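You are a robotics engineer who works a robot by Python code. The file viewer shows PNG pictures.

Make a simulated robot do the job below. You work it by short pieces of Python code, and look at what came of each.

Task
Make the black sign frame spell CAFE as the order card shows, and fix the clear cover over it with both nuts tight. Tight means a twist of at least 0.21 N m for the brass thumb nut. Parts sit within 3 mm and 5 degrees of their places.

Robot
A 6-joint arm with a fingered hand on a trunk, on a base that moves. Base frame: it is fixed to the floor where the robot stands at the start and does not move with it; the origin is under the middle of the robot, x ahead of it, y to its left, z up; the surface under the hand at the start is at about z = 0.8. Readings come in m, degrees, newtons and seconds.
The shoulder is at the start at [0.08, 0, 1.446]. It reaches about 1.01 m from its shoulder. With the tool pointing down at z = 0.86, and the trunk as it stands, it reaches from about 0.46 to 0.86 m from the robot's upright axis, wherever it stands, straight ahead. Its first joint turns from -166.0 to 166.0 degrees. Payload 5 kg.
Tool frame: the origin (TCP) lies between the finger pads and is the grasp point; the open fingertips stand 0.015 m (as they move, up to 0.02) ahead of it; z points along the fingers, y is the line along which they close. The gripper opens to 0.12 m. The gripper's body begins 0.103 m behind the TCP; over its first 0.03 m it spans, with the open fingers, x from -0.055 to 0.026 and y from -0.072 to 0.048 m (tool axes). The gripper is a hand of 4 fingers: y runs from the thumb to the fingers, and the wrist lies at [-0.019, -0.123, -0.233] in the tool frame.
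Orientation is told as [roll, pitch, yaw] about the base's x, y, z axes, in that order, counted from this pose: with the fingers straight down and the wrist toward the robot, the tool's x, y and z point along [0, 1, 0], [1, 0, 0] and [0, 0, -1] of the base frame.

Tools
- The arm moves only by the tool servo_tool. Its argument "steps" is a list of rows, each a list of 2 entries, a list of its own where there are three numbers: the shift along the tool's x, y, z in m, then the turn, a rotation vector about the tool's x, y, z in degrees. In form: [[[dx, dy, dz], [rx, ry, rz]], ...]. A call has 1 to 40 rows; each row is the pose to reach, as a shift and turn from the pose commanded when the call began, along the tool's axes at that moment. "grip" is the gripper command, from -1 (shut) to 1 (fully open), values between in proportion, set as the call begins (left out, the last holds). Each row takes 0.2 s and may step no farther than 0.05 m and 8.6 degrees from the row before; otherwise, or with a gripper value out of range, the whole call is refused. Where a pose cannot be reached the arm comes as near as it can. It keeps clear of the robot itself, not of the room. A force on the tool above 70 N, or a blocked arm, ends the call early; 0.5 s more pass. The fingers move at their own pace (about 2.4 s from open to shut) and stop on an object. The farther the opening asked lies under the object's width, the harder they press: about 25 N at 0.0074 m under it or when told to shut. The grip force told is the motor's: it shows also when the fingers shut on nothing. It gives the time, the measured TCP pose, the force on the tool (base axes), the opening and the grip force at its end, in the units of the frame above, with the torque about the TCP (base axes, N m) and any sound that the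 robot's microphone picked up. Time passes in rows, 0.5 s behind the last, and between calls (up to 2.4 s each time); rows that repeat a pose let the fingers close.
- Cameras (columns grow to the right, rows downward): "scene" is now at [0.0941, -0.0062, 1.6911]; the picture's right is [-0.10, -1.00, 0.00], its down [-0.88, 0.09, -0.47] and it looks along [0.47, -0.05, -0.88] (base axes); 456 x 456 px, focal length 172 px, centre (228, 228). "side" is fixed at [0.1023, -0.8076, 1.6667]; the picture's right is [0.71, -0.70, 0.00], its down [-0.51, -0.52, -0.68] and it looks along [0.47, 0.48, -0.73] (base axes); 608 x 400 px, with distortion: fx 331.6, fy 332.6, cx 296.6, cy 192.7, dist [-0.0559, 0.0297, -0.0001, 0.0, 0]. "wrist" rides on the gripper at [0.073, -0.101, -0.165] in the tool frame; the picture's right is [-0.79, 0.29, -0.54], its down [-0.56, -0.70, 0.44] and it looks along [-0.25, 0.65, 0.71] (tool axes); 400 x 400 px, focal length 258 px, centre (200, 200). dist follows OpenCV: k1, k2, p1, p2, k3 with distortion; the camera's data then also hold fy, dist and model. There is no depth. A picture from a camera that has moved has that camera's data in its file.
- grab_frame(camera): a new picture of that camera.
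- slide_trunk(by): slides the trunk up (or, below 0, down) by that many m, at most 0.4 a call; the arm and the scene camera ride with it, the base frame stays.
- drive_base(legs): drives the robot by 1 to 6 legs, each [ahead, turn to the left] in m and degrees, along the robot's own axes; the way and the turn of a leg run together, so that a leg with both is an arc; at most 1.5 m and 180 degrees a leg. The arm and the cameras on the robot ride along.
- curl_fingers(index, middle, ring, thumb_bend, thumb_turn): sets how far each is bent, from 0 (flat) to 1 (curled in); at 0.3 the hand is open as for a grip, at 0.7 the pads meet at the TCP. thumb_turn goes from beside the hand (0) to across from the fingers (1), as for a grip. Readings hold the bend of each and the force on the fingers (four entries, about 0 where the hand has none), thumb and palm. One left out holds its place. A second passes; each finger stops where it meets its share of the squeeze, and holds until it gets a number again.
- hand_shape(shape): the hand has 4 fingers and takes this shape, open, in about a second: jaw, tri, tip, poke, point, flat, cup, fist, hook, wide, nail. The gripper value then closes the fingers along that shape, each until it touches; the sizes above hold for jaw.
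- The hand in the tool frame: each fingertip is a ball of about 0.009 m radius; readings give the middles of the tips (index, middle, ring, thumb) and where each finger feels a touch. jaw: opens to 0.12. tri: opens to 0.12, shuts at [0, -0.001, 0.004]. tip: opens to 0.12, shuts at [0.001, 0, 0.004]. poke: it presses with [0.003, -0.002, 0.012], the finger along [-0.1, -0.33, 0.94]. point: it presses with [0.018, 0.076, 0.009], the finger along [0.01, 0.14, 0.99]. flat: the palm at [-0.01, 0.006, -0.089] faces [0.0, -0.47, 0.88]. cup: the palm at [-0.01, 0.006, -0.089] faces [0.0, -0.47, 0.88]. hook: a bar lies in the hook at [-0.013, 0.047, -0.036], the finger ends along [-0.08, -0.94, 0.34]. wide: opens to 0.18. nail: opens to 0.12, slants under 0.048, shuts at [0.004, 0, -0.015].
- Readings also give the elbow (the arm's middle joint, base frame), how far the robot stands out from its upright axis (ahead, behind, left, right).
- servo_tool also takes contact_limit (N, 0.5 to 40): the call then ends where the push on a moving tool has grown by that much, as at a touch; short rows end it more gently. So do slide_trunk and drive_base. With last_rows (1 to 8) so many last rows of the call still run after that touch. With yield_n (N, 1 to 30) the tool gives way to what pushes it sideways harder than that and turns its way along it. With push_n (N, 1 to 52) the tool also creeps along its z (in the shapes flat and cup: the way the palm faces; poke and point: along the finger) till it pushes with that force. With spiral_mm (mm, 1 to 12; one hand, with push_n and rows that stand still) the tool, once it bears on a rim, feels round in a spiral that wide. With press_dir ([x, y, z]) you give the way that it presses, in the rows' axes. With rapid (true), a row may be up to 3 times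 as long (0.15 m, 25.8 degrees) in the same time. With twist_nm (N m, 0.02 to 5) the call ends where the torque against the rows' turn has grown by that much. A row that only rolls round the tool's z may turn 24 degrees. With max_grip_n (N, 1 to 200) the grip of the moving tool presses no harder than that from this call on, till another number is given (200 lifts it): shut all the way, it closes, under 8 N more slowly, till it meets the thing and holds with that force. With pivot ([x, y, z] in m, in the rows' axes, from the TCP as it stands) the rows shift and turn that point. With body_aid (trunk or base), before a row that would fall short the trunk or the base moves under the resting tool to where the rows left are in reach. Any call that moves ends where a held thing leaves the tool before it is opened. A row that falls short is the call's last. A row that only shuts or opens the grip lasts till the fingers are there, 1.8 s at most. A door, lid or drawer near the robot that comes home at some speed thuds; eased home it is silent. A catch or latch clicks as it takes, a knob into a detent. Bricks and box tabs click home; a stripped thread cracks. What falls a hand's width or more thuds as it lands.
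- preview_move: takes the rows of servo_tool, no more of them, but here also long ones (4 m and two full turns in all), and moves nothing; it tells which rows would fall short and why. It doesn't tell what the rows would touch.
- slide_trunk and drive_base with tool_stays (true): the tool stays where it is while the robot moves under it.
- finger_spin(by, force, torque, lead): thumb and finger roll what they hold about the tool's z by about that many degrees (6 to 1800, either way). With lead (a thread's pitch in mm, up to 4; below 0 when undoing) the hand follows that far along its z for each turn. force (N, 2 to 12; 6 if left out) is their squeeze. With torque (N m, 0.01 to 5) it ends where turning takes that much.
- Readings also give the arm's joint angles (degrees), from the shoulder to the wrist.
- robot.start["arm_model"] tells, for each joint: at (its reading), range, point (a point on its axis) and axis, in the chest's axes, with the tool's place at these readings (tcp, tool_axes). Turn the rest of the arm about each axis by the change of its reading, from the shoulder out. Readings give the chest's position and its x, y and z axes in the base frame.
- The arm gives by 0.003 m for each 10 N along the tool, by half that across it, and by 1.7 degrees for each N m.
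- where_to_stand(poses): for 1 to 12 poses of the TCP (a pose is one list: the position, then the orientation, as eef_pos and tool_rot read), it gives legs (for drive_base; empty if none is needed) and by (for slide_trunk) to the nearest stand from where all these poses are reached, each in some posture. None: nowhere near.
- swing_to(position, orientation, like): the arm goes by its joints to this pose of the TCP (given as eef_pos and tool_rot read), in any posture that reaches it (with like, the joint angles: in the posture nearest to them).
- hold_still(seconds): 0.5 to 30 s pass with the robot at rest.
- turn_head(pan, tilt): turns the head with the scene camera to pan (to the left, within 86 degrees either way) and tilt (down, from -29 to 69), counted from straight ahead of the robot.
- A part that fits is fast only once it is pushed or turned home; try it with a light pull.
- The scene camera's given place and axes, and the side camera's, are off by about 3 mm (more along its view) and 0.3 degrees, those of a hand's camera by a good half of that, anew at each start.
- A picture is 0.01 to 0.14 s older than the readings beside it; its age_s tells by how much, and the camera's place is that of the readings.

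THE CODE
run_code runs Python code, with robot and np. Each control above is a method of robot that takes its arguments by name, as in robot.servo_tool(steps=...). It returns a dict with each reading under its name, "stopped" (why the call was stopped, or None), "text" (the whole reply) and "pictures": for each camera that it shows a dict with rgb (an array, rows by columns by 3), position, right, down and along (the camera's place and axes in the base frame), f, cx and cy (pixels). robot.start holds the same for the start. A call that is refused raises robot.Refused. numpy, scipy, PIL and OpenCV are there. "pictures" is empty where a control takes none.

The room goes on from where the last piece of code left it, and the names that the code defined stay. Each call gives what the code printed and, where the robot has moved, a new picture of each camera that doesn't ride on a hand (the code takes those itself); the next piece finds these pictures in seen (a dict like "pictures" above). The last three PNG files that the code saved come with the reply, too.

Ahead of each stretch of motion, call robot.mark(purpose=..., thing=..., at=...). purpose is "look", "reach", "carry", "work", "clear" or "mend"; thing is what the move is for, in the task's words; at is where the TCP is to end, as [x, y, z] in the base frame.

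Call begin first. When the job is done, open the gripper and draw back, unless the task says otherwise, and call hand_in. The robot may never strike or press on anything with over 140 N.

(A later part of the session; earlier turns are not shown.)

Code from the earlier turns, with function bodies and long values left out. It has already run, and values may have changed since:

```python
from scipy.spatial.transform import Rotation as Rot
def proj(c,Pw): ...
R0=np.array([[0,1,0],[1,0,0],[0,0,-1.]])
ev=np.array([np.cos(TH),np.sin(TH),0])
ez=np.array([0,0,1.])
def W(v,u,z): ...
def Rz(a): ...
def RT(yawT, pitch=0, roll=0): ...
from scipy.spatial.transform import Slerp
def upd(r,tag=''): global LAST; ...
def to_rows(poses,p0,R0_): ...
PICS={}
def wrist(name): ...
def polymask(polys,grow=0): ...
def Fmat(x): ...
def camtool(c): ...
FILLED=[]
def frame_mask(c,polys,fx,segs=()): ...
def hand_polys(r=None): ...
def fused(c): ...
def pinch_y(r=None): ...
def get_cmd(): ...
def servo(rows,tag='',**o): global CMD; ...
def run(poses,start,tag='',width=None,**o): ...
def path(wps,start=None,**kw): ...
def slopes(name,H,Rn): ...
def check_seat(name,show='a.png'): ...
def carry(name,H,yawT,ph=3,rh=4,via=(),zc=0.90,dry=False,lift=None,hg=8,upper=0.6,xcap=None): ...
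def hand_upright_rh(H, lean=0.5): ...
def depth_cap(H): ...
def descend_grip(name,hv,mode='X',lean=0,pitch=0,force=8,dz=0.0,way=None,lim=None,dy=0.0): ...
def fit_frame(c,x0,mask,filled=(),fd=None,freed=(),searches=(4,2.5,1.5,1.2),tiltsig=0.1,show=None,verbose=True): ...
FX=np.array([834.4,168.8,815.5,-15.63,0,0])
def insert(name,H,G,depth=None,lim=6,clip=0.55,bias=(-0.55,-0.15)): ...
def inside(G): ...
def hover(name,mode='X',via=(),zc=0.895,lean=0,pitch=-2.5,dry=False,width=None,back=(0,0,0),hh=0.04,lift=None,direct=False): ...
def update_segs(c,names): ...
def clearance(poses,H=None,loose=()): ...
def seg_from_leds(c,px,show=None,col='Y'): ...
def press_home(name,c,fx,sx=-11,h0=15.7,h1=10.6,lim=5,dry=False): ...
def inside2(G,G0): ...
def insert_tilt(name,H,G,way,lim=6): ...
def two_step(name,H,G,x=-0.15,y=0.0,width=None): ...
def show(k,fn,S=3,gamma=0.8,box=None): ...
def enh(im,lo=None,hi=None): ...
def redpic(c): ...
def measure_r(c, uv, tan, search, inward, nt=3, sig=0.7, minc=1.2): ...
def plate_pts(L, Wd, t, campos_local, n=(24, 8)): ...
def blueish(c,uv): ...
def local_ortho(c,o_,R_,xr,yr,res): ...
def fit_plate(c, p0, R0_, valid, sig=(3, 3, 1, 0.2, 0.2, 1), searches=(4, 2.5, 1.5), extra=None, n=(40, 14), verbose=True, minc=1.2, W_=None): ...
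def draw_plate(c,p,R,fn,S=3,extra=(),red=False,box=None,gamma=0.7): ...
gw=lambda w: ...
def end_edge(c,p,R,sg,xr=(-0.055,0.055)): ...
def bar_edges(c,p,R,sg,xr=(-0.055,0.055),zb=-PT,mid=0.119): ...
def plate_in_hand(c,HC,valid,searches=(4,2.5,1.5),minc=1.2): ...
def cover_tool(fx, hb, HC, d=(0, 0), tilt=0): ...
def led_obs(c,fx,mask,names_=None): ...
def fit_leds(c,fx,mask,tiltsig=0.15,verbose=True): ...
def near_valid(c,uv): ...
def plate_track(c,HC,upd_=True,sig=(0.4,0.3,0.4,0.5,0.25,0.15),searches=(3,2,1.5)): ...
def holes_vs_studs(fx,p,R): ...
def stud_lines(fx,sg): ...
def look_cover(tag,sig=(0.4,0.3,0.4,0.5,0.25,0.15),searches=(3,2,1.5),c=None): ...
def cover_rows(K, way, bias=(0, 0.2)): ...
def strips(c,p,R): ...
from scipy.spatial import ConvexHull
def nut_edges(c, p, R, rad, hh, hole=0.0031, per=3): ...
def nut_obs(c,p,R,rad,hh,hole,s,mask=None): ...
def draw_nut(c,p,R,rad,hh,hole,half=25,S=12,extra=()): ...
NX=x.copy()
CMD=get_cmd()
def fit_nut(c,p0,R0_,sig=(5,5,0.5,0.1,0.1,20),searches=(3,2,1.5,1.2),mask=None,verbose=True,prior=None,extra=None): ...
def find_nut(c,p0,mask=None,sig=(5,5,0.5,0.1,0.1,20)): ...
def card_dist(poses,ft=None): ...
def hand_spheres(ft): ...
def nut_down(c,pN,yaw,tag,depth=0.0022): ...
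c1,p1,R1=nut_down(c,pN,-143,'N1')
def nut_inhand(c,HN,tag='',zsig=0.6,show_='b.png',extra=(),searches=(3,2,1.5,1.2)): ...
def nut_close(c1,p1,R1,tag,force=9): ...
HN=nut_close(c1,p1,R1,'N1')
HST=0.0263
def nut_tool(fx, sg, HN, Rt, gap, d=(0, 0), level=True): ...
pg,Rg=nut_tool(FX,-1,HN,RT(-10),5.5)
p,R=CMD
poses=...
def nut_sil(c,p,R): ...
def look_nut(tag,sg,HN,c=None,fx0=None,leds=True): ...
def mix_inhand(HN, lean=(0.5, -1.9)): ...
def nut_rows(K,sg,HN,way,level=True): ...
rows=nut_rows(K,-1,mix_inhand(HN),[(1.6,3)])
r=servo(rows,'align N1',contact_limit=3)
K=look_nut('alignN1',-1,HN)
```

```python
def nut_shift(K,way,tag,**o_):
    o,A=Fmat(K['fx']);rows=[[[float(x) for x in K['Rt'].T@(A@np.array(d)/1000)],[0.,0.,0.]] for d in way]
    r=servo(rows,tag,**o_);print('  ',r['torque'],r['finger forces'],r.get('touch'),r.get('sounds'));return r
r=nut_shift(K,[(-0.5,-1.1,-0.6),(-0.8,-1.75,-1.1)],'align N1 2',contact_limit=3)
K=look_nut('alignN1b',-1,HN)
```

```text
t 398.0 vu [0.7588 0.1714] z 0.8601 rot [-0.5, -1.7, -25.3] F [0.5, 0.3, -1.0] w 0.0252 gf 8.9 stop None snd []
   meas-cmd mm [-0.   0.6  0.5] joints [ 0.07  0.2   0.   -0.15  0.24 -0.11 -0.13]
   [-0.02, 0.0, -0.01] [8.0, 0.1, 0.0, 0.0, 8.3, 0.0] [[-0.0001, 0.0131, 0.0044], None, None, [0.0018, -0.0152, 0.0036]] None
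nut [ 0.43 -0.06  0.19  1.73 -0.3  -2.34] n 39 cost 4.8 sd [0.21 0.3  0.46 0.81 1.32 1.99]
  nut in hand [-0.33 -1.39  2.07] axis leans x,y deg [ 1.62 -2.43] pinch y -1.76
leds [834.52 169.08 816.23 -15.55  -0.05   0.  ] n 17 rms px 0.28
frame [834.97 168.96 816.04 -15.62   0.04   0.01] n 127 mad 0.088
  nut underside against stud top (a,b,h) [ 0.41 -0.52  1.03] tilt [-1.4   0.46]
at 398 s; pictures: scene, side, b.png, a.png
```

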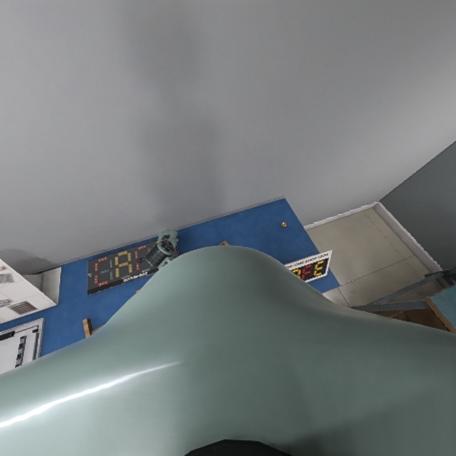

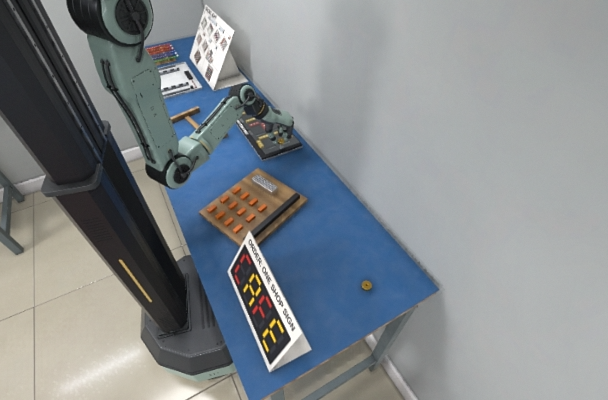

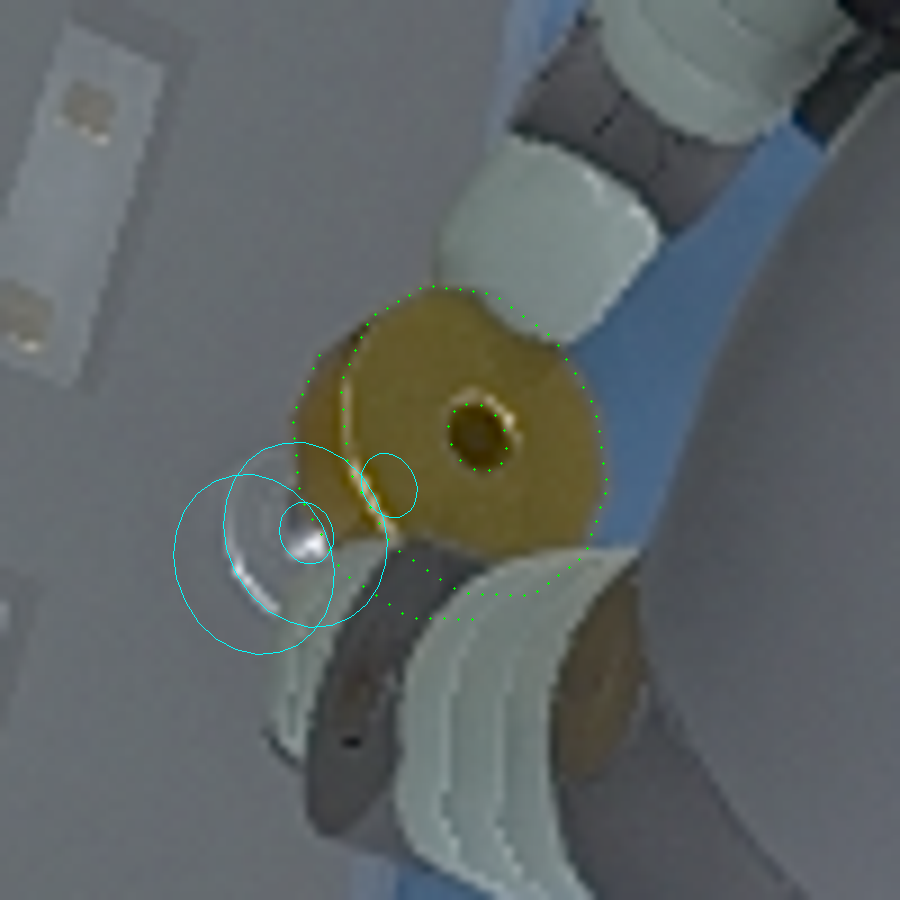

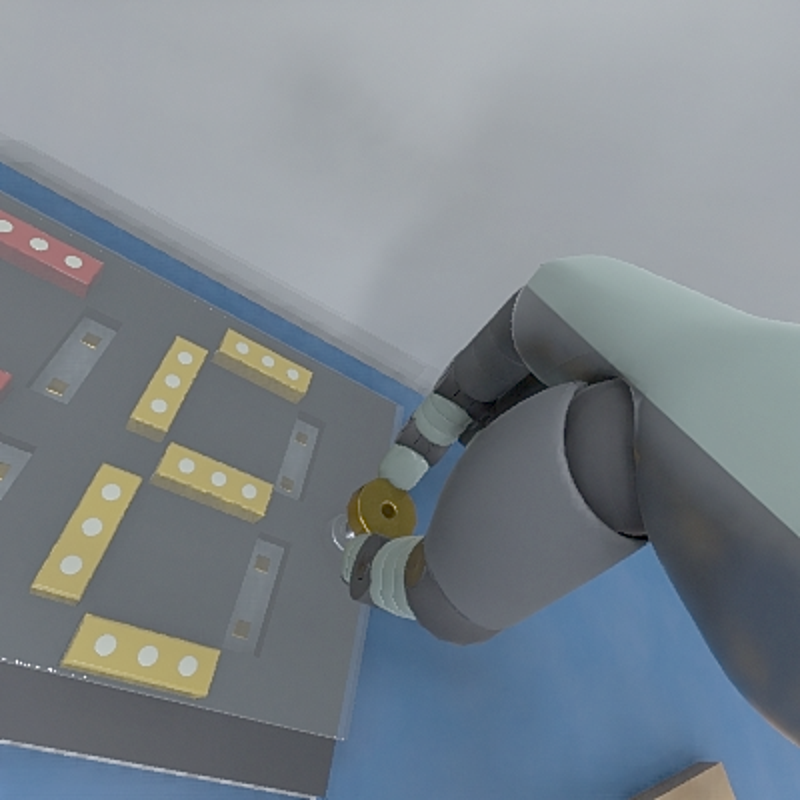

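```python
r=nut_shift(K,[(-0.15,0.35,-1.0),(-0.15,0.4,-2.0),(-0.15,0.4,-3.0),(-0.15,0.4,-4.2),(-0.15,0.4,-5.5),(-0.15,0.4,-7)],'set N1',contact_limit=3)
K=look_nut('setN1',-1,HN)
```

```text
t 399.5 vu [0.7591 0.1715] z 0.8514 rot [-0.4, -1.7, -25.3] F [0.9, 0.8, 0.6] w 0.0251 gf 9.0 stop None snd []
   meas-cmd mm [-0.1  0.9 -1.2] joints [ 0.19  0.01  0.    0.03  0.33 -0.12 -0.27]
   [-0.03, -0.05, -0.02] [8.7, 0.1, 0.0, 0.1, 8.4, 0.0] [[0.0003, 0.0129, 0.0036], None, None, [0.0001, -0.0157, 0.003]] None
nut [ 0.19 -0.32  0.53  5.32 -1.77  0.96] n 44 cost 11.7 sd [0.2  0.3  0.47 0.7  1.16 2.01]
  nut in hand [-0.68 -1.49  1.73] axis leans x,y deg [ 5.45 -2.68] pinch y -1.61
leds [833.77 168.69 815.31 -15.62  -0.07   0.  ] n 17 rms px 0.29
frame [834.09 168.54 815.36 -15.67   0.04  -0.03] n 125 mad 0.072
  nut underside against stud top (a,b,h) [-0.27 -0.82 -5.02] tilt [-5.12  0.08]
at 400 s; pictures: scene, side, b.png, a.png
```

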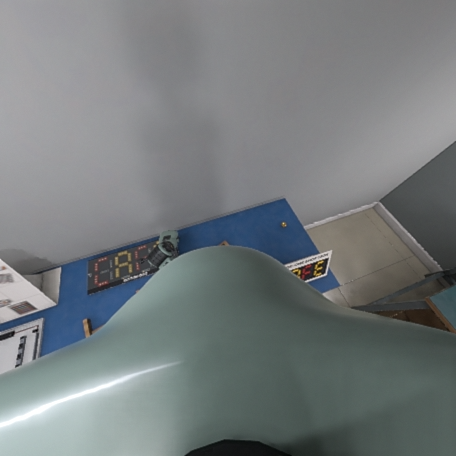

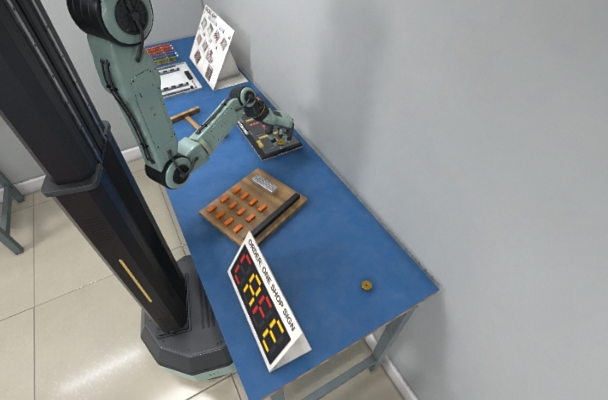

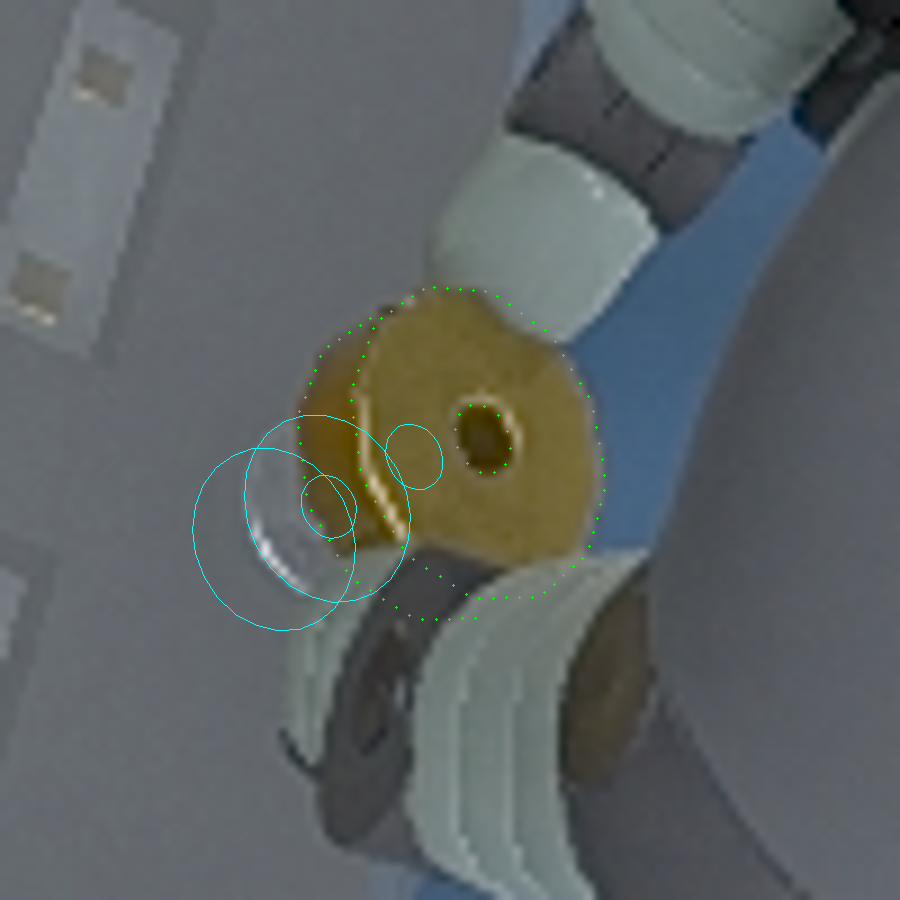

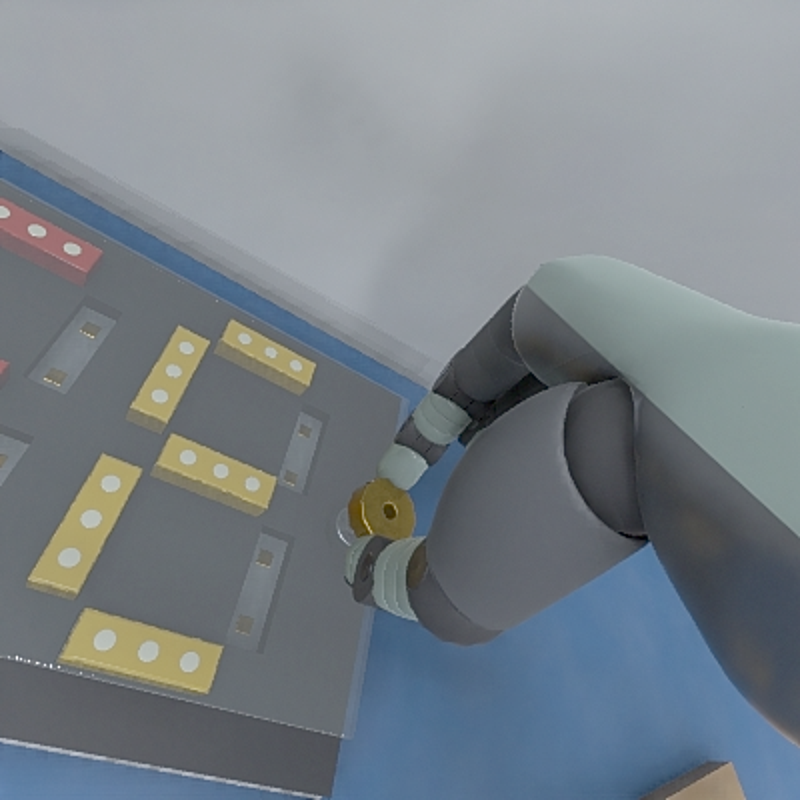

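```python
r=nut_shift(K,[(0.8,0.35,0.0),(1.5,0.6,-0.3),(1.5,0.6,-1.3),(1.5,0.6,-2.3),(1.5,0.6,-3.3)],'set N1 b',contact_limit=3)
K=look_nut('setN1b',-1,HN)
```

```text
t 400.9 vu [0.7604 0.1718] z 0.85 rot [-0.4, -1.7, -25.2] F [-1.1, 0.1, 2.4] w 0.0243 gf 8.8 stop None snd []
   meas-cmd mm [ 0.2 -0.4  0.7] joints [ 0.18  0.02  0.    0.08  0.4  -0.15 -0.28]
   [0.0, 0.0, 0.01] [8.3, 0.0, 0.0, 0.0, 8.8, 0.0] [[0.0, 0.0134, 0.0044], None, None, [0.0005, -0.0155, 0.003]] None
nut [ 0.14 -0.77  0.31  1.85 -1.31  0.43] n 41 cost 7.3 sd [0.2  0.3  0.46 0.79 1.29 1.93]
  nut in hand [-1.11 -1.35  1.95] axis leans x,y deg [ 2.13 -1.58] pinch y -1.46
leds [832.82 169.53 815.14 -15.64  -0.08   0.02] n 17 rms px 0.3
frame [833.09 169.42 815.26 -15.66   0.04  -0.  ] n 122 mad 0.073
  nut underside against stud top (a,b,h) [ 0.24  0.09 -8.07] tilt [-1.66 -0.41]
at 401 s; pictures: scene, side, b.png, a.png
```

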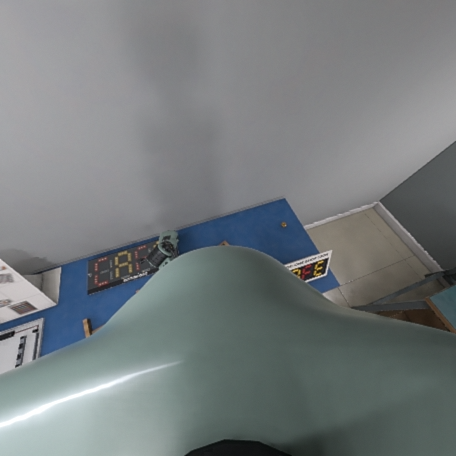

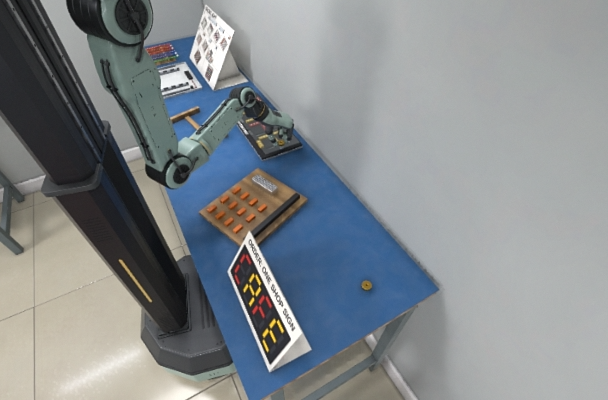

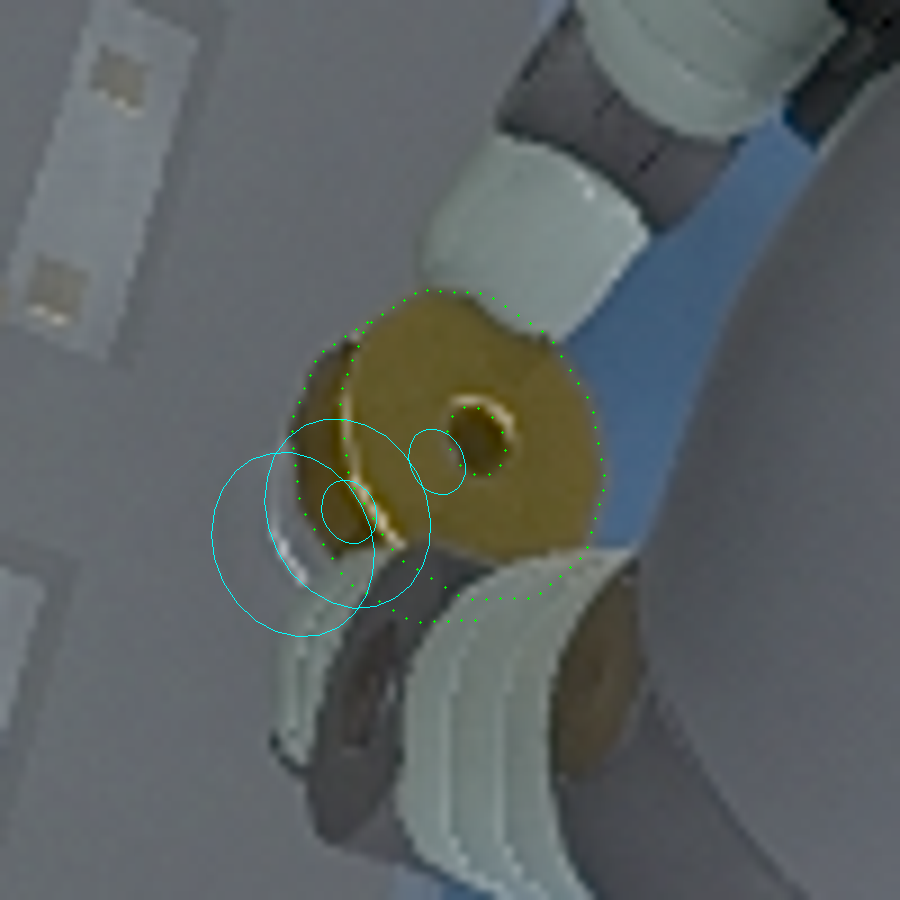

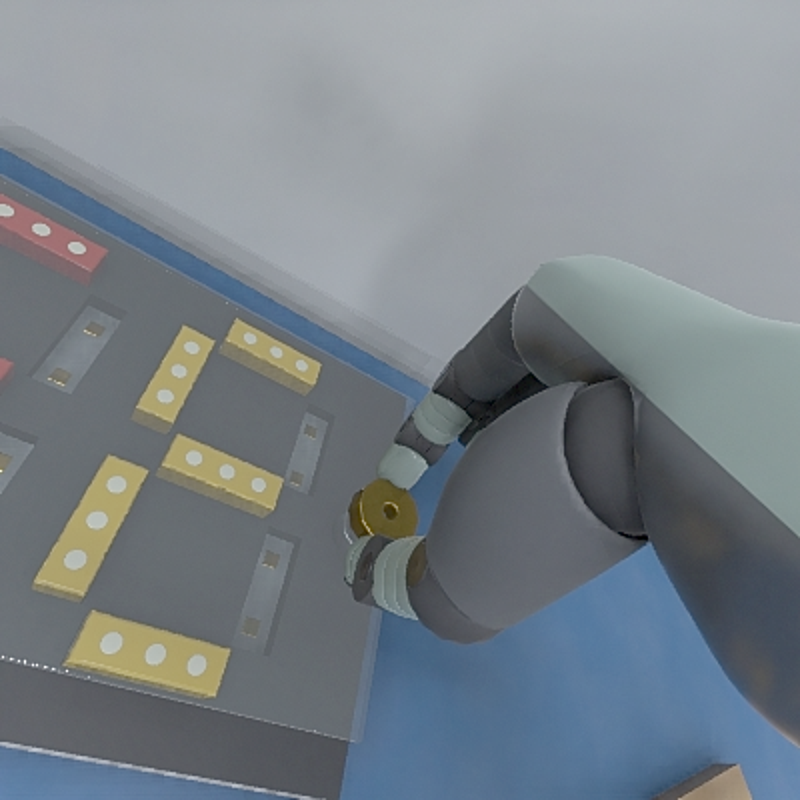

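```python
robot.mark(purpose='work',thing='brass thumb nut on the right stud',at=[float(x) for x in CMD[0]-[0,0,0.002]])
r=upd(robot.finger_spin(by=360,force=6,torque=0.26,lead=1.0),'spin N1');print(r['text'][:1500]);CMD=get_cmd()
def look_seated_nut(tag,sg,h0,c=None,leds=True):
    c=c or wrist(tag);pt,Rt=camtool(c);hp,ix=hand_polys();o,A=Fmat(FX);p0=o+A@[sg*0.21,0,h0/1000];polys=hp+[ix,nut_sil(c,p0,np.eye(3))]
    f1=fit_leds(c,FX,polymask(polys,2),tiltsig=0.12) if leds else np.array(FX,float);f2=fit_frame(c,f1,frame_mask(c,polys,f1),filled=FILLED,searches=(2,1.5,1.2) if leds else (4,2.5,1.5,1.2),tiltsig=0.12);fx=(f1+f2)/2 if leds else f2
    o,A=Fmat(fx);p0=o+A@[sg*0.21,0,h0/1000]
    b=min((fit_nut(c,p0,Rz(y),sig=(0.25,0.25,3,1,1,20),mask=polymask(hp+[ix],1),verbose=False) for y in (0,7.5,15,22.5)),key=lambda t:t[2]);p,R=b[:2]
    e=A.T@(p-o)*1000-[sg*210,0,0];print('  nut top (a,b,h)',e.round(2),'tilt',np.degrees((A.T@R[:,2])[:2]).round(1),'corner yaw',round(np.degrees(np.arctan2(R[1,0],R[0,0]))%30,1),'cost',round(b[2],2),'in tool',(Rt.T@(p-pt)*1000).round(2))
    draw_nut(c,p,R,*(NX[4:7]/1000),half=50,S=9,extra=stud_lines(fx,sg)).save('b.png');return dict(c=c,fx=fx,pt=pt,Rt=Rt,e=e,p=p,R=R)
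K0=look_seated_nut('x',-1,32,c=PICS['setN1b'])
K=look_seated_nut('spinN1a',-1,31.3)
```

```text
time_s: 419.5
eef_pos: [0.7805, -0.0338, 0.8485]
tool_rot: [-0.5, -1.7, -25.2]
force: [-0.2, 0.0, -0.1]
torque: [0.02, -0.01, -0.03]
gripper_width: 0.0278
grip_force: 0.1
shape: tip
bend: [0.6, 0.95, 0.97, 0.61, 1.0]
finger forces: [0.1, 0.1, 0.0, 0.0, 0.0, 0.1]
fingertips: [[0.007, 0.0228, 0.0048], [-0.0112, -0.0028, -0.0587], [-0.0329, -0.0072, -0.0695], [-0.0063, -0.0249, 0.0027]]
joint angles: [-43.1, -6.0, 0.0, 109.3, -24.6, -73.2, 39.6]
elbow: [0.3211, -0.0771, 1.0368]
trunk travel left (down, up): [-0.725, 0.115]
robot x, y, heading: [0.2579, -0.034, -29.2]
stands out: [0.507, 0.296, 0.339, 0.338]
chest position: [0.2581, -0.0349, 1.4454]
chest axes: [[0.8715, -0.4905, 0.0], [0.4905, 0.8715, 0.0], [0.0, 0.0, 1.0]]
head pan, tilt: [-5.6, 62.0]
fingers rolled: 358.0
strokes: 9
leds [832.82 169.53 815.14 -15.64  -0.08   0.02] n 17 rms px 0.3
frame [833.09 169.42 815.26 -15.66   0.04  -0.  ] n 121 mad 0.072
  nut top (a,b,h) [-0.11 -0.04 32.24] tilt [-1.1  0.4] corner yaw 19.4 cost 0.27 in tool [-1.05 -1.38  1.94]
leds [835.33 169.65 816.79 -15.6   -0.07   0.  ] n 17 rms px 0.31
frame [835.7  169.51 816.8  -15.62   0.04  -0.04] n 121 mad 0.082
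  nut top (a,b,h) [-0.07 -0.04 30.81] tilt [-0.5  0.3] corner yaw 22.1 cost 0.15 in tool [-1.35 -1.79  1.61]
at 419 s; pictures: scene, side, b.png
```

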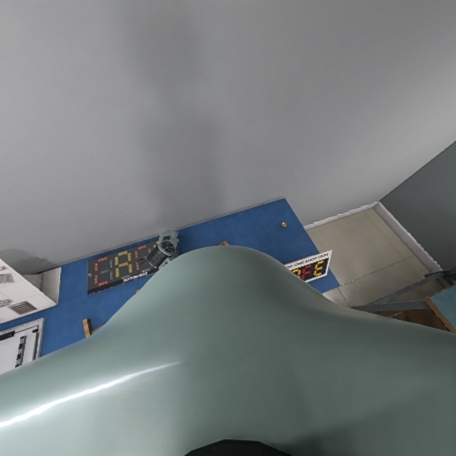

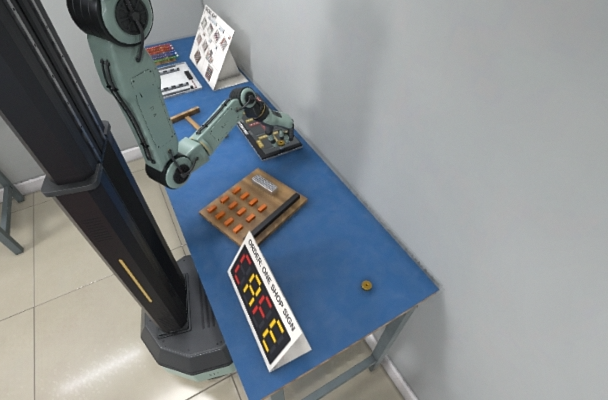

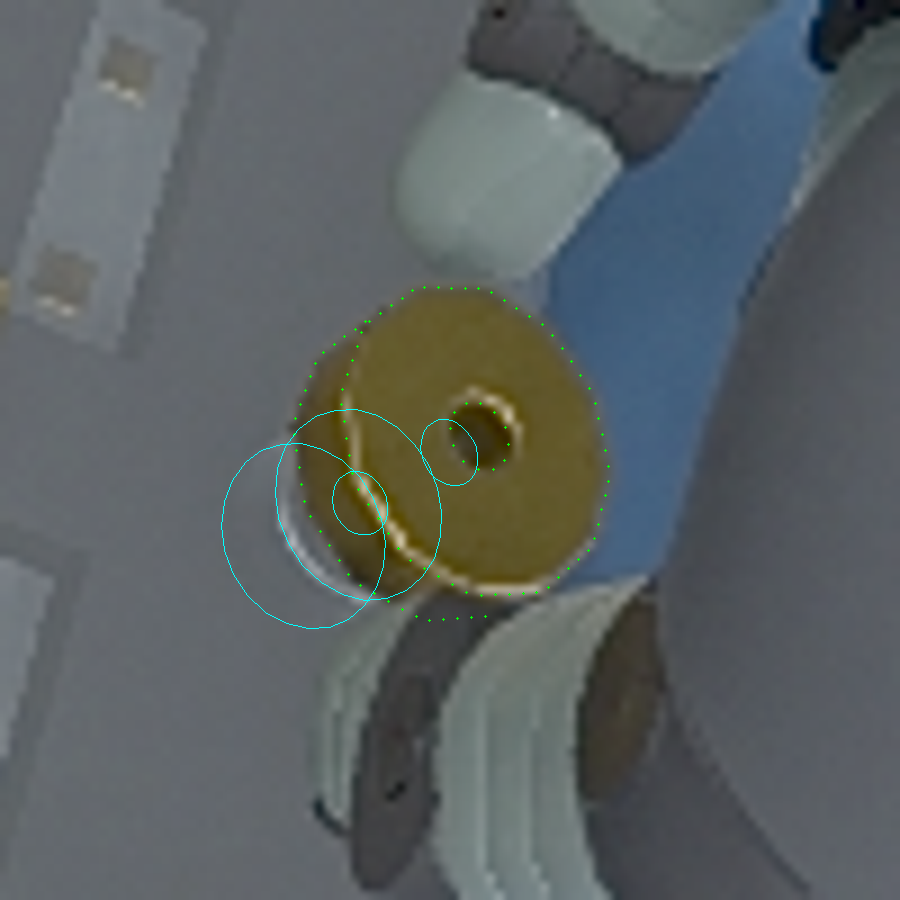

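```python
r=upd(robot.finger_spin(by=900,force=8,torque=0.30,lead=1.0),'spin N1 b');print(r['text'][:2000]);CMD=get_cmd()
K=look_seated_nut('spinN1b',-1,29.3);show(K['c'],'a.png',S=2,gamma=0.6)
```

```text
time_s: 487.0
eef_pos: [0.7928, -0.0331, 0.8438]
tool_rot: [2.1, -0.2, -75.3]
force: [0.4, -0.8, 3.9]
mean force: [0.36, 0.06, 3.7]
torque: [0.13, -0.02, -0.01]
gripper_width: 0.0323
grip_force: 0.0
shape: tip
bend: [0.59, 0.95, 0.96, 0.6, 1.0]
finger forces: [0.0, 0.0, 0.1, 0.1, 3.9, 0.0]
fingertips: [[0.0011, 0.0234, 0.0036], [-0.011, -0.0074, -0.0586], [-0.0335, -0.008, -0.0668], [0.0, -0.0221, 0.0028]]
touch: [-, -, -, [0.0047, -0.0264, 0.0147]]
joint angles: [-50.0, 7.8, 0.0, 93.5, -37.9, -100.9, 89.1]
elbow: [0.4152, -0.0415, 1.0472]
trunk travel left (down, up): [-0.725, 0.115]
robot x, y, heading: [0.258, -0.034, -29.2]
stands out: [0.514, 0.296, 0.414, 0.338]
chest position: [0.2578, -0.0351, 1.4454]
chest axes: [[0.8714, -0.4905, 0.0001], [0.4905, 0.8714, 0.0002], [-0.0002, -0.0001, 1.0]]
head pan, tilt: [-5.6, 62.0]
fingers rolled: 839.0
strokes: 21
leds [835.52 169.17 815.73 -15.66  -0.    -0.02] n 11 rms px 0.3
Traceback (most recent call last):
  File "code174", line 2, in <module>
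    K=look_seated_nut('spinN1b',-1,29.3);show(K['c'],'a.png',S=2,gamma=0.6)
  File "code173", line 5, in look_seated_nut
    f1=fit_leds(c,FX,polymask(polys,2),tiltsig=0.12) if leds else np.array(FX,float);f2=fit_frame(c,f1,frame_mask(c,polys,f1),filled=FILLED,searches=(2,1.5,1.2) if leds else (4,2.5,1.5,1.2),tiltsig=0.12);fx=(f1+f2)/2 if leds else f2
                                                                                        ~~~~~~~~~^^^^^^^^^^^^^^^^^^^^^^^^^^^^^^^^^^^^^^^^^^^^^^^^^^^^^^^^^^^^^^^^^^^^^^^^^^^^^^^^^^^^^^^^^^^^^^^^^^^^^^^^^^
  File "code61", line 9, in fit_frame
    m,n,w,off=measure(c,uv[ok],tan[ok],s);fs=max(0.25,s/5);w=w*np.where(names[ok]=='out',0.6,1)
              ~~~~~~~^^^^^^^^^^^^^^^^^^^^
  File "code21", line 9, in measure
    prof=prof+cv2.remap(c['_f'],(q[...,0]-.5).astype(np.float32),(q[...,1]-.5).astype(np.float32),cv2.INTER_CUBIC,borderMode=cv2.BORDER_REPLICATE)/3
              ~~~~~~~~~^^^^^^^^^^^^^^^^^^^^^^^^^^^^^^^^^^^^^^^^^^^^^^^^^^^^^^^^^^^^^^^^^^^^^^^^^^^^^^^^^^^^^^^^^^^^^^^^^^^^^^^^^^^^^^^^^^^^^^^^^^^
cv2.error: OpenCV(4.12.0) /io/opencv/modules/imgproc/src/imgwarp.cpp:1703: error: (-215:Assertion failed) !_map1.empty() in function 'remap'
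at 487 s; pictures: scene, side
```

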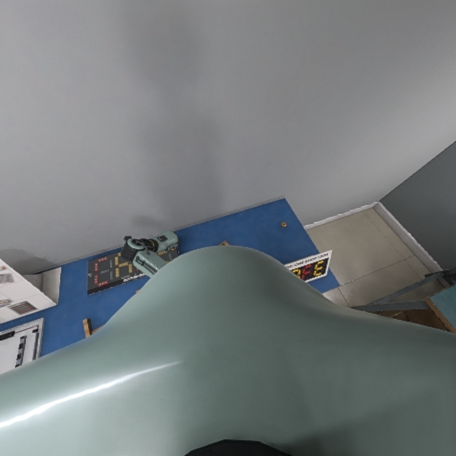

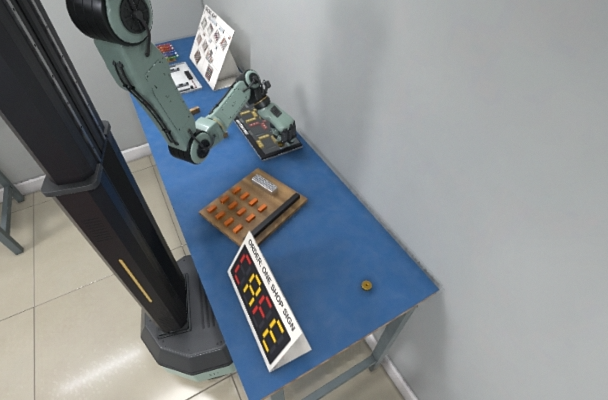

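```python
print({k:v for k,v in r.items() if k not in ('pictures','text')})
c=PICS['spinN1b'];show(c,'a.png',S=3,gamma=0.6);print(CMD[0],Rot.from_matrix(CMD[1]@R0.T).as_euler('xyz',degrees=True))
cs=seen['side'];show(cs,'b.png',S=10,box=(235,65,325,170),gamma=0.7)
```

```text
{'stopped': None, 'time_s': 487.0, 'eef_pos': [0.7928, -0.0331, 0.8438], 'tool_rot': [2.1, -0.2, -75.3], 'force': [0.4, -0.8, 3.9], 'mean force': [0.36, 0.06, 3.7], 'torque': [0.13, -0.02, -0.01], 'gripper_width': 0.0323, 'grip_force': 0.0, 'shape': 'tip', 'bend': [0.59, 0.95, 0.96, 0.6, 1.0], 'finger forces': [0.0, 0.0, 0.1, 0.1, 3.9, 0.0], 'fingertips': [[0.0011, 0.0234, 0.0036], [-0.011, -0.0074, -0.0586], [-0.0335, -0.008, -0.0668], [0.0, -0.0221, 0.0028]], 'touch': [None, None, None, [0.0047, -0.0264, 0.0147]], 'joint angles': [-50.0, 7.8, 0.0, 93.5, -37.9, -100.9, 89.1], 'elbow': [0.4152, -0.0415, 1.0472], 'trunk travel left (down, up)': [-0.725, 0.115], 'robot x, y, heading': [0.258, -0.034, -29.2], 'stands out': [0.514, 0.296, 0.414, 0.338], 'chest position': [0.2578, -0.0351, 1.4454], 'chest axes': [[0.8714, -0.4905, 0.0001], [0.4905, 0.8714, 0.0002], [-0.0002, -0.0001, 1.0]], 'head pan, tilt': [-5.6, 62.0], 'fingers rolled': 839.0, 'strokes': 21}
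[ 0.7928 -0.033   0.8449] [  2.0984  -0.1581 -75.29  ]
at 487 s; pictures: a.png, b.png
```

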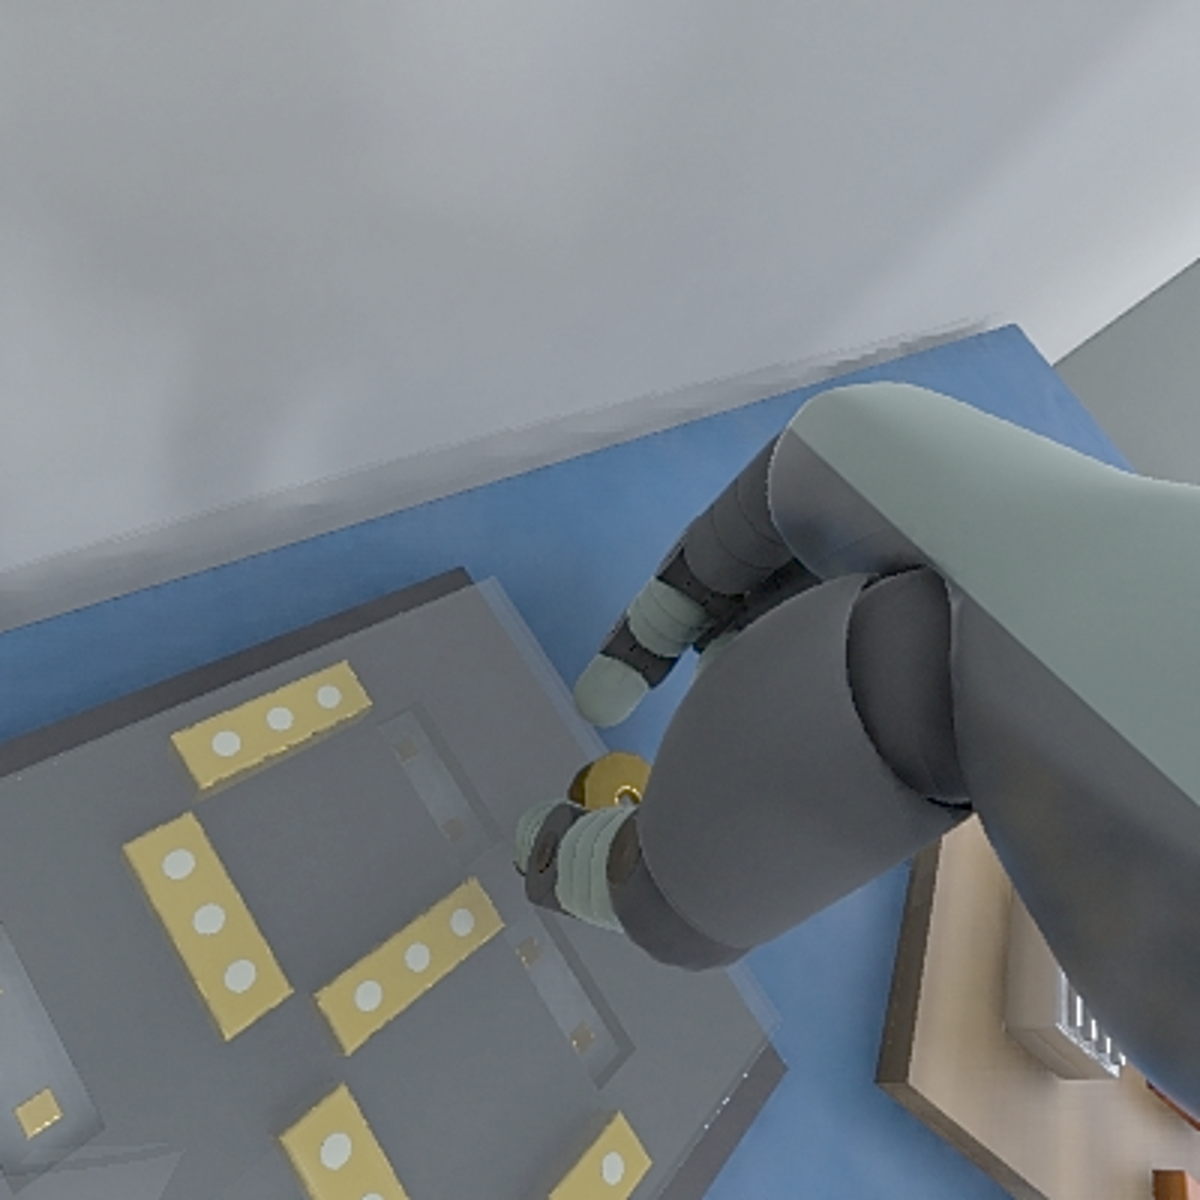

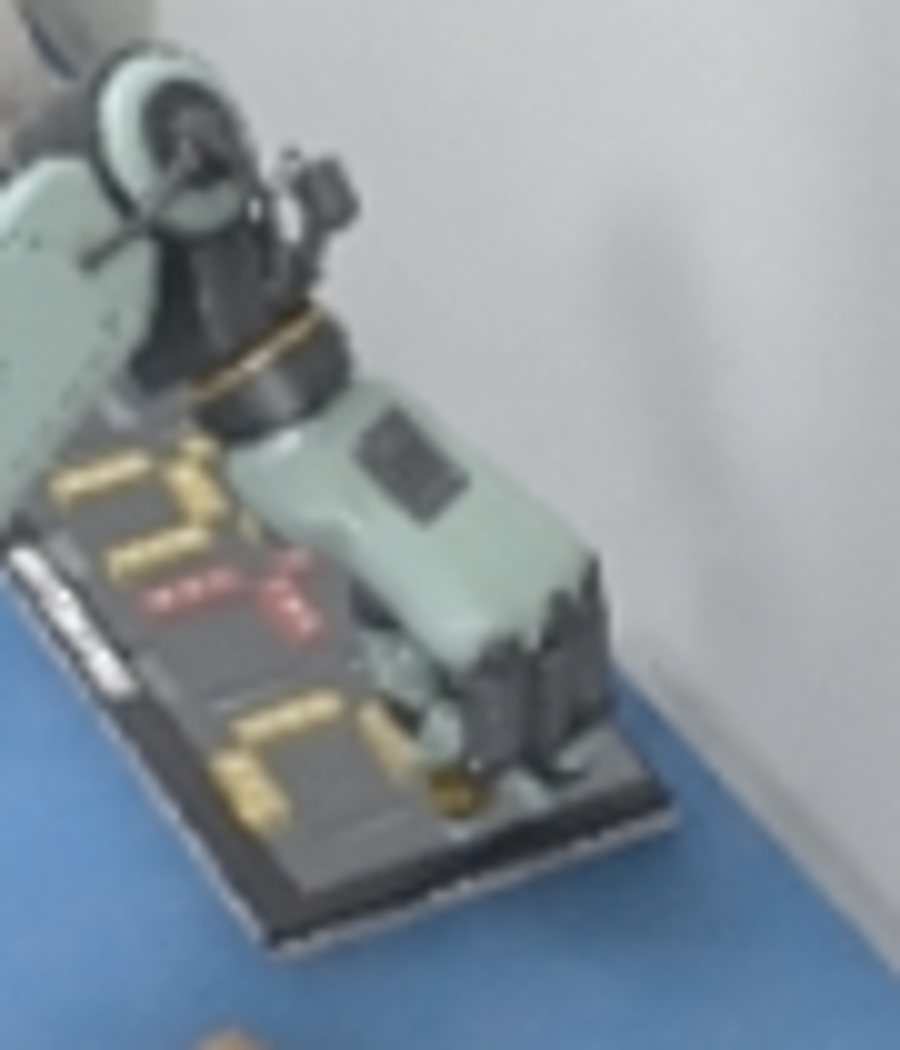

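```python
def look_seated_nut(tag,sg,h0,c=None,leds=True,edges=True,fx0=None):
    c=c or wrist(tag);pt,Rt=camtool(c);hp,ix=hand_polys();o,A=Fmat(FX);p0=o+A@[sg*0.21,0,h0/1000];polys=hp+[ix,nut_sil(c,p0,np.eye(3))]
    fx=np.array(FX if fx0 is None else fx0,float)
    if leds: fx=fit_leds(c,fx,polymask(polys,2),tiltsig=0.12)
    if edges:
        try:
            f2=fit_frame(c,fx,frame_mask(c,polys,fx),filled=FILLED,searches=(2,1.5,1.2) if leds else (4,2.5,1.5,1.2),tiltsig=0.12);fx=(fx+f2)/2 if leds else f2
        except Exception as e: print('  no frame edges')
    o,A=Fmat(fx);p0=o+A@[sg*0.21,0,h0/1000]
    b=min((fit_nut(c,p0,Rz(y),sig=(0.25,0.25,3,1,1,20),mask=polymask(hp+[ix],1),verbose=False) for y in (0,7.5,15,22.5)),key=lambda t:t[2]);p,R=b[:2]
    e=A.T@(p-o)*1000-[sg*210,0,0];print('  nut top (a,b,h)',e.round(2),'tilt',np.degrees((A.T@R[:,2])[:2]).round(1),'corner yaw',round(np.degrees(np.arctan2(R[1,0],R[0,0]))%30,1),'cost',round(b[2],2),'in tool',(Rt.T@(p-pt)*1000).round(2))
    draw_nut(c,p,R,*(NX[4:7]/1000),half=50,S=9,extra=stud_lines(fx,sg)).save('b.png');return dict(c=c,fx=fx,pt=pt,Rt=Rt,e=e,p=p,R=R)
K=look_seated_nut('x',-1,29,c=PICS['spinN1b'])
```

```text
leds [835.52 169.17 815.73 -15.66  -0.    -0.02] n 11 rms px 0.3
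  no frame edges
  nut top (a,b,h) [ 0.03 -0.11 28.02] tilt [-0.   0.1] corner yaw 18.7 cost 0.21 in tool [-15.41  -4.15   0.29]
at 487 s; pictures: b.png
```

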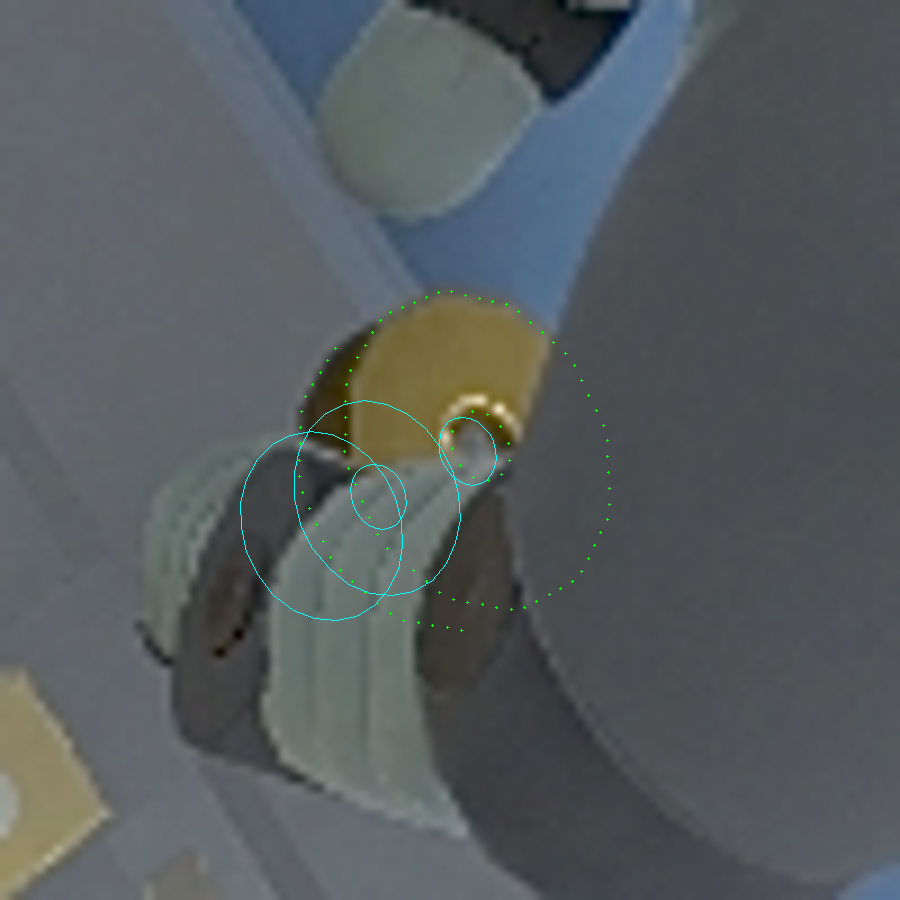

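```python
def about_nut(K,R,off=(0.0,-0.0013,0.0030)): return K['p']-R@np.array(off)
pt,Rt=K['pt'],K['Rt'];Rn=RT(10,-1.0);print(Rot.from_matrix(Rn@R0.T).as_euler('xyz',degrees=True))
Rm=Slerp([0,1],Rot.from_matrix([Rt,Rn]))(0.3).as_matrix()
p1=pt+np.array([0,0,0.0025])+Rt@[0,-0.002,0]
poses=[(p1,Rt),(p1+[0,0,0.002],Rt)]+path([(about_nut(K,Rm)+[0,0,0.003],Rm),(about_nut(K,Rn)+[0,0,0.0005],Rn)],(p1+[0,0,0.002],Rt),blend=0.004,acc=0.02,endv=0.015)+[(about_nut(K,Rn),Rn)]
for q,Rq in poses: print((Rq.T@(K['p']-q)*1000).round(1),end=' ')
robot.mark(purpose='mend',thing='brass thumb nut on the right stud (the fingers slid off it)',at=[float(x) for x in poses[-1][0]])
r=run(poses,(pt,Rt),'recentre N1',width=0.042);print(r['fingertips'],r['finger forces'])
K=look_seated_nut('recN1',-1,28.3)
```

```text
[ 0.   -1.   -5.25]
[-15.5  -2.2   2.8] [-15.6  -2.2   4.8] [-13.1  -2.8   5. ] [-8.  -3.1  5.4] [-2.5 -2.2  5.8] [-0.9 -1.7  5.6] [-0.4 -1.5  5.3] [-0.2 -1.4  5. ] [-0.1 -1.3  4.6] [-0.  -1.2  4.3] [-0.  -1.3  3.9] [-0.  -1.3  3.6] [ 0.  -1.3  3.5] [ 0.  -1.3  3. ] rows 14 j1 -50.0 -35.0 j6max 102.0 j4 94.0 111.0 rho 0.326 0.437 front rho 0.326 dmax 0.57
t 490.2 vu [0.7585 0.1721] z 0.8479 rot [0.0, -1.2, -5.3] F [0.1, -1.1, -0.4] w 0.0432 gf 0.1 stop None snd []
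   meas-cmd mm [-1.  -0.5  0.9] joints [ 0.05 -0.07  0.   -0.14  0.03  0.23 -0.08]
[[-0.0002, 0.0298, 0.0055], [-0.0113, -0.0042, -0.0567], [-0.0333, -0.0078, -0.0663], [-0.0004, -0.0313, 0.0034]] [0.1, 0.1, 0.0, 0.0, 0.1, 0.1]
leds [833.39 169.35 817.04 -15.56   0.    -0.  ] n 26 rms px 0.25
frame [833.64 169.29 817.   -15.57   0.03  -0.02] n 136 mad 0.092
  nut top (a,b,h) [-0.03  0.07 27.87] tilt [ 0. -0.] corner yaw 22.4 cost 0.1 in tool [-1.79 -1.01  2.69]
at 490 s; pictures: scene, side, b.png
```

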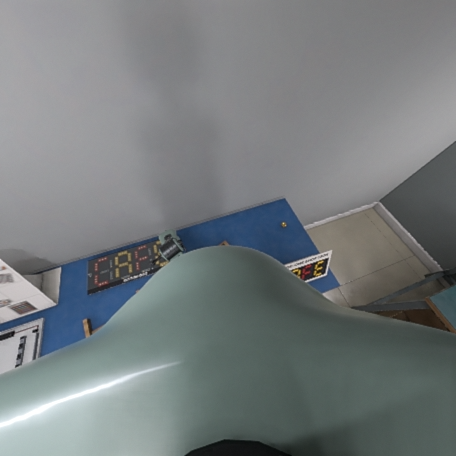

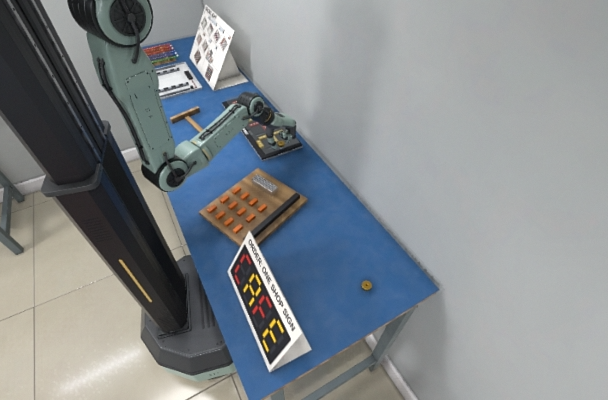

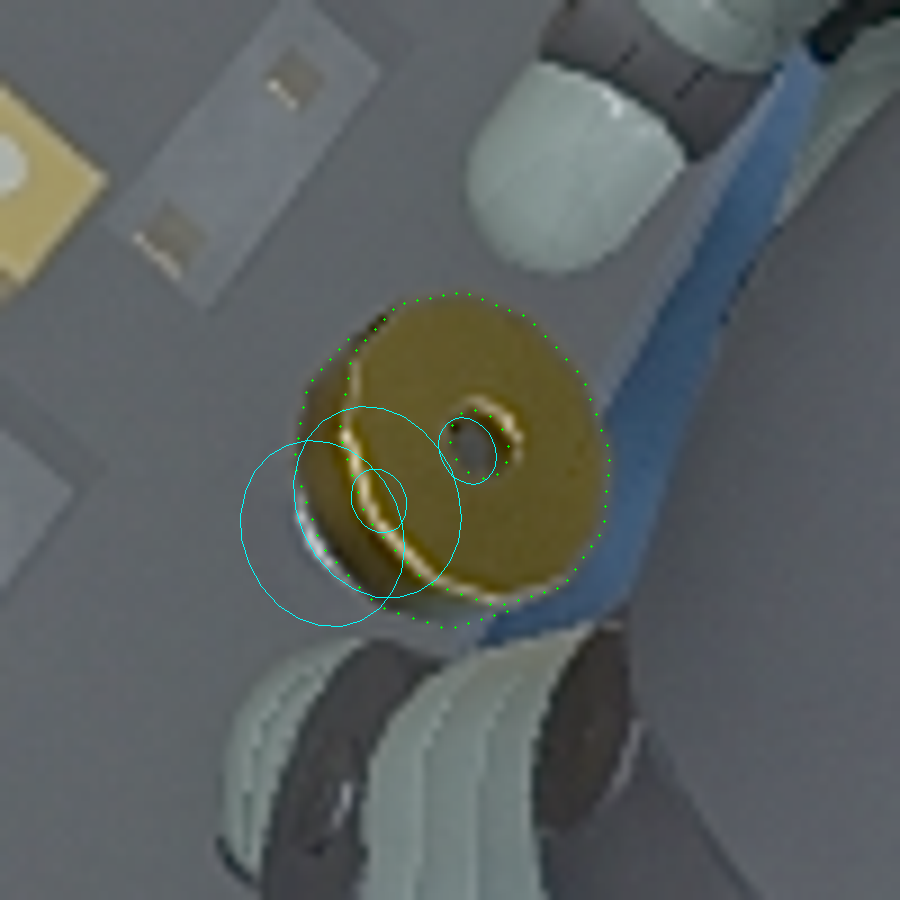

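```python
robot.mark(purpose='work',thing='brass thumb nut on the right stud',at=[float(x) for x in CMD[0]])
r=servo([[[-0.001,0.0001,0],[0,0,0]],[[-0.0017,0.0002,0],[0,0,0]],[[-0.0017,0.0002,0],[0,0,0]],[[-0.0017,0.0002,0],[0,0,0]],[[-0.0017,0.0002,0],[0,0,0]]],'pinch N1',grip=-1,max_grip_n=20)
def rd(r): print('  tips',r['fingertips'][0],r['fingertips'][3],'touch',r.get('touch'),'forces',r['finger forces'],'torque',r['torque'],{k:r[k] for k in r if 'mean' in k or 'sound' in k or 'hear' in k})
rd(r)
K=look_seated_nut('pinchN1',-1,28.0)
```

```text
t 491.8 vu [0.7582 0.1711] z 0.8469 rot [0.0, -1.0, -5.4] F [-0.5, -0.1, 0.5] w 0.0232 gf 19.8 stop None snd []
   meas-cmd mm [-1.6  0.3 -0.1] joints [-0.04 -0.16  0.   -0.04 -0.06  0.19  0.22]
  tips [0.0002, 0.0205, 0.0043] [0.0007, -0.02, 0.0036] touch [[0.0019, 0.014, 0.004], None, None, [-0.001, -0.0122, 0.0033]] forces [14.8, 0.1, 0.0, 0.1, 15.4, 0.0] torque [-0.02, 0.06, -0.06] {'mean force': [-0.4, -0.48, 0.3]}
leds [834.19 168.15 816.13 -15.67  -0.04   0.02] n 26 rms px 0.24
frame [834.44 168.08 816.15 -15.67   0.01   0.02] n 139 mad 0.077
  nut top (a,b,h) [-0.05 -0.   28.  ] tilt [-0.2  0.6] corner yaw 22.7 cost 0.16 in tool [-0.31  0.01  2.32]
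at 492 s; pictures: scene, side, b.png
```

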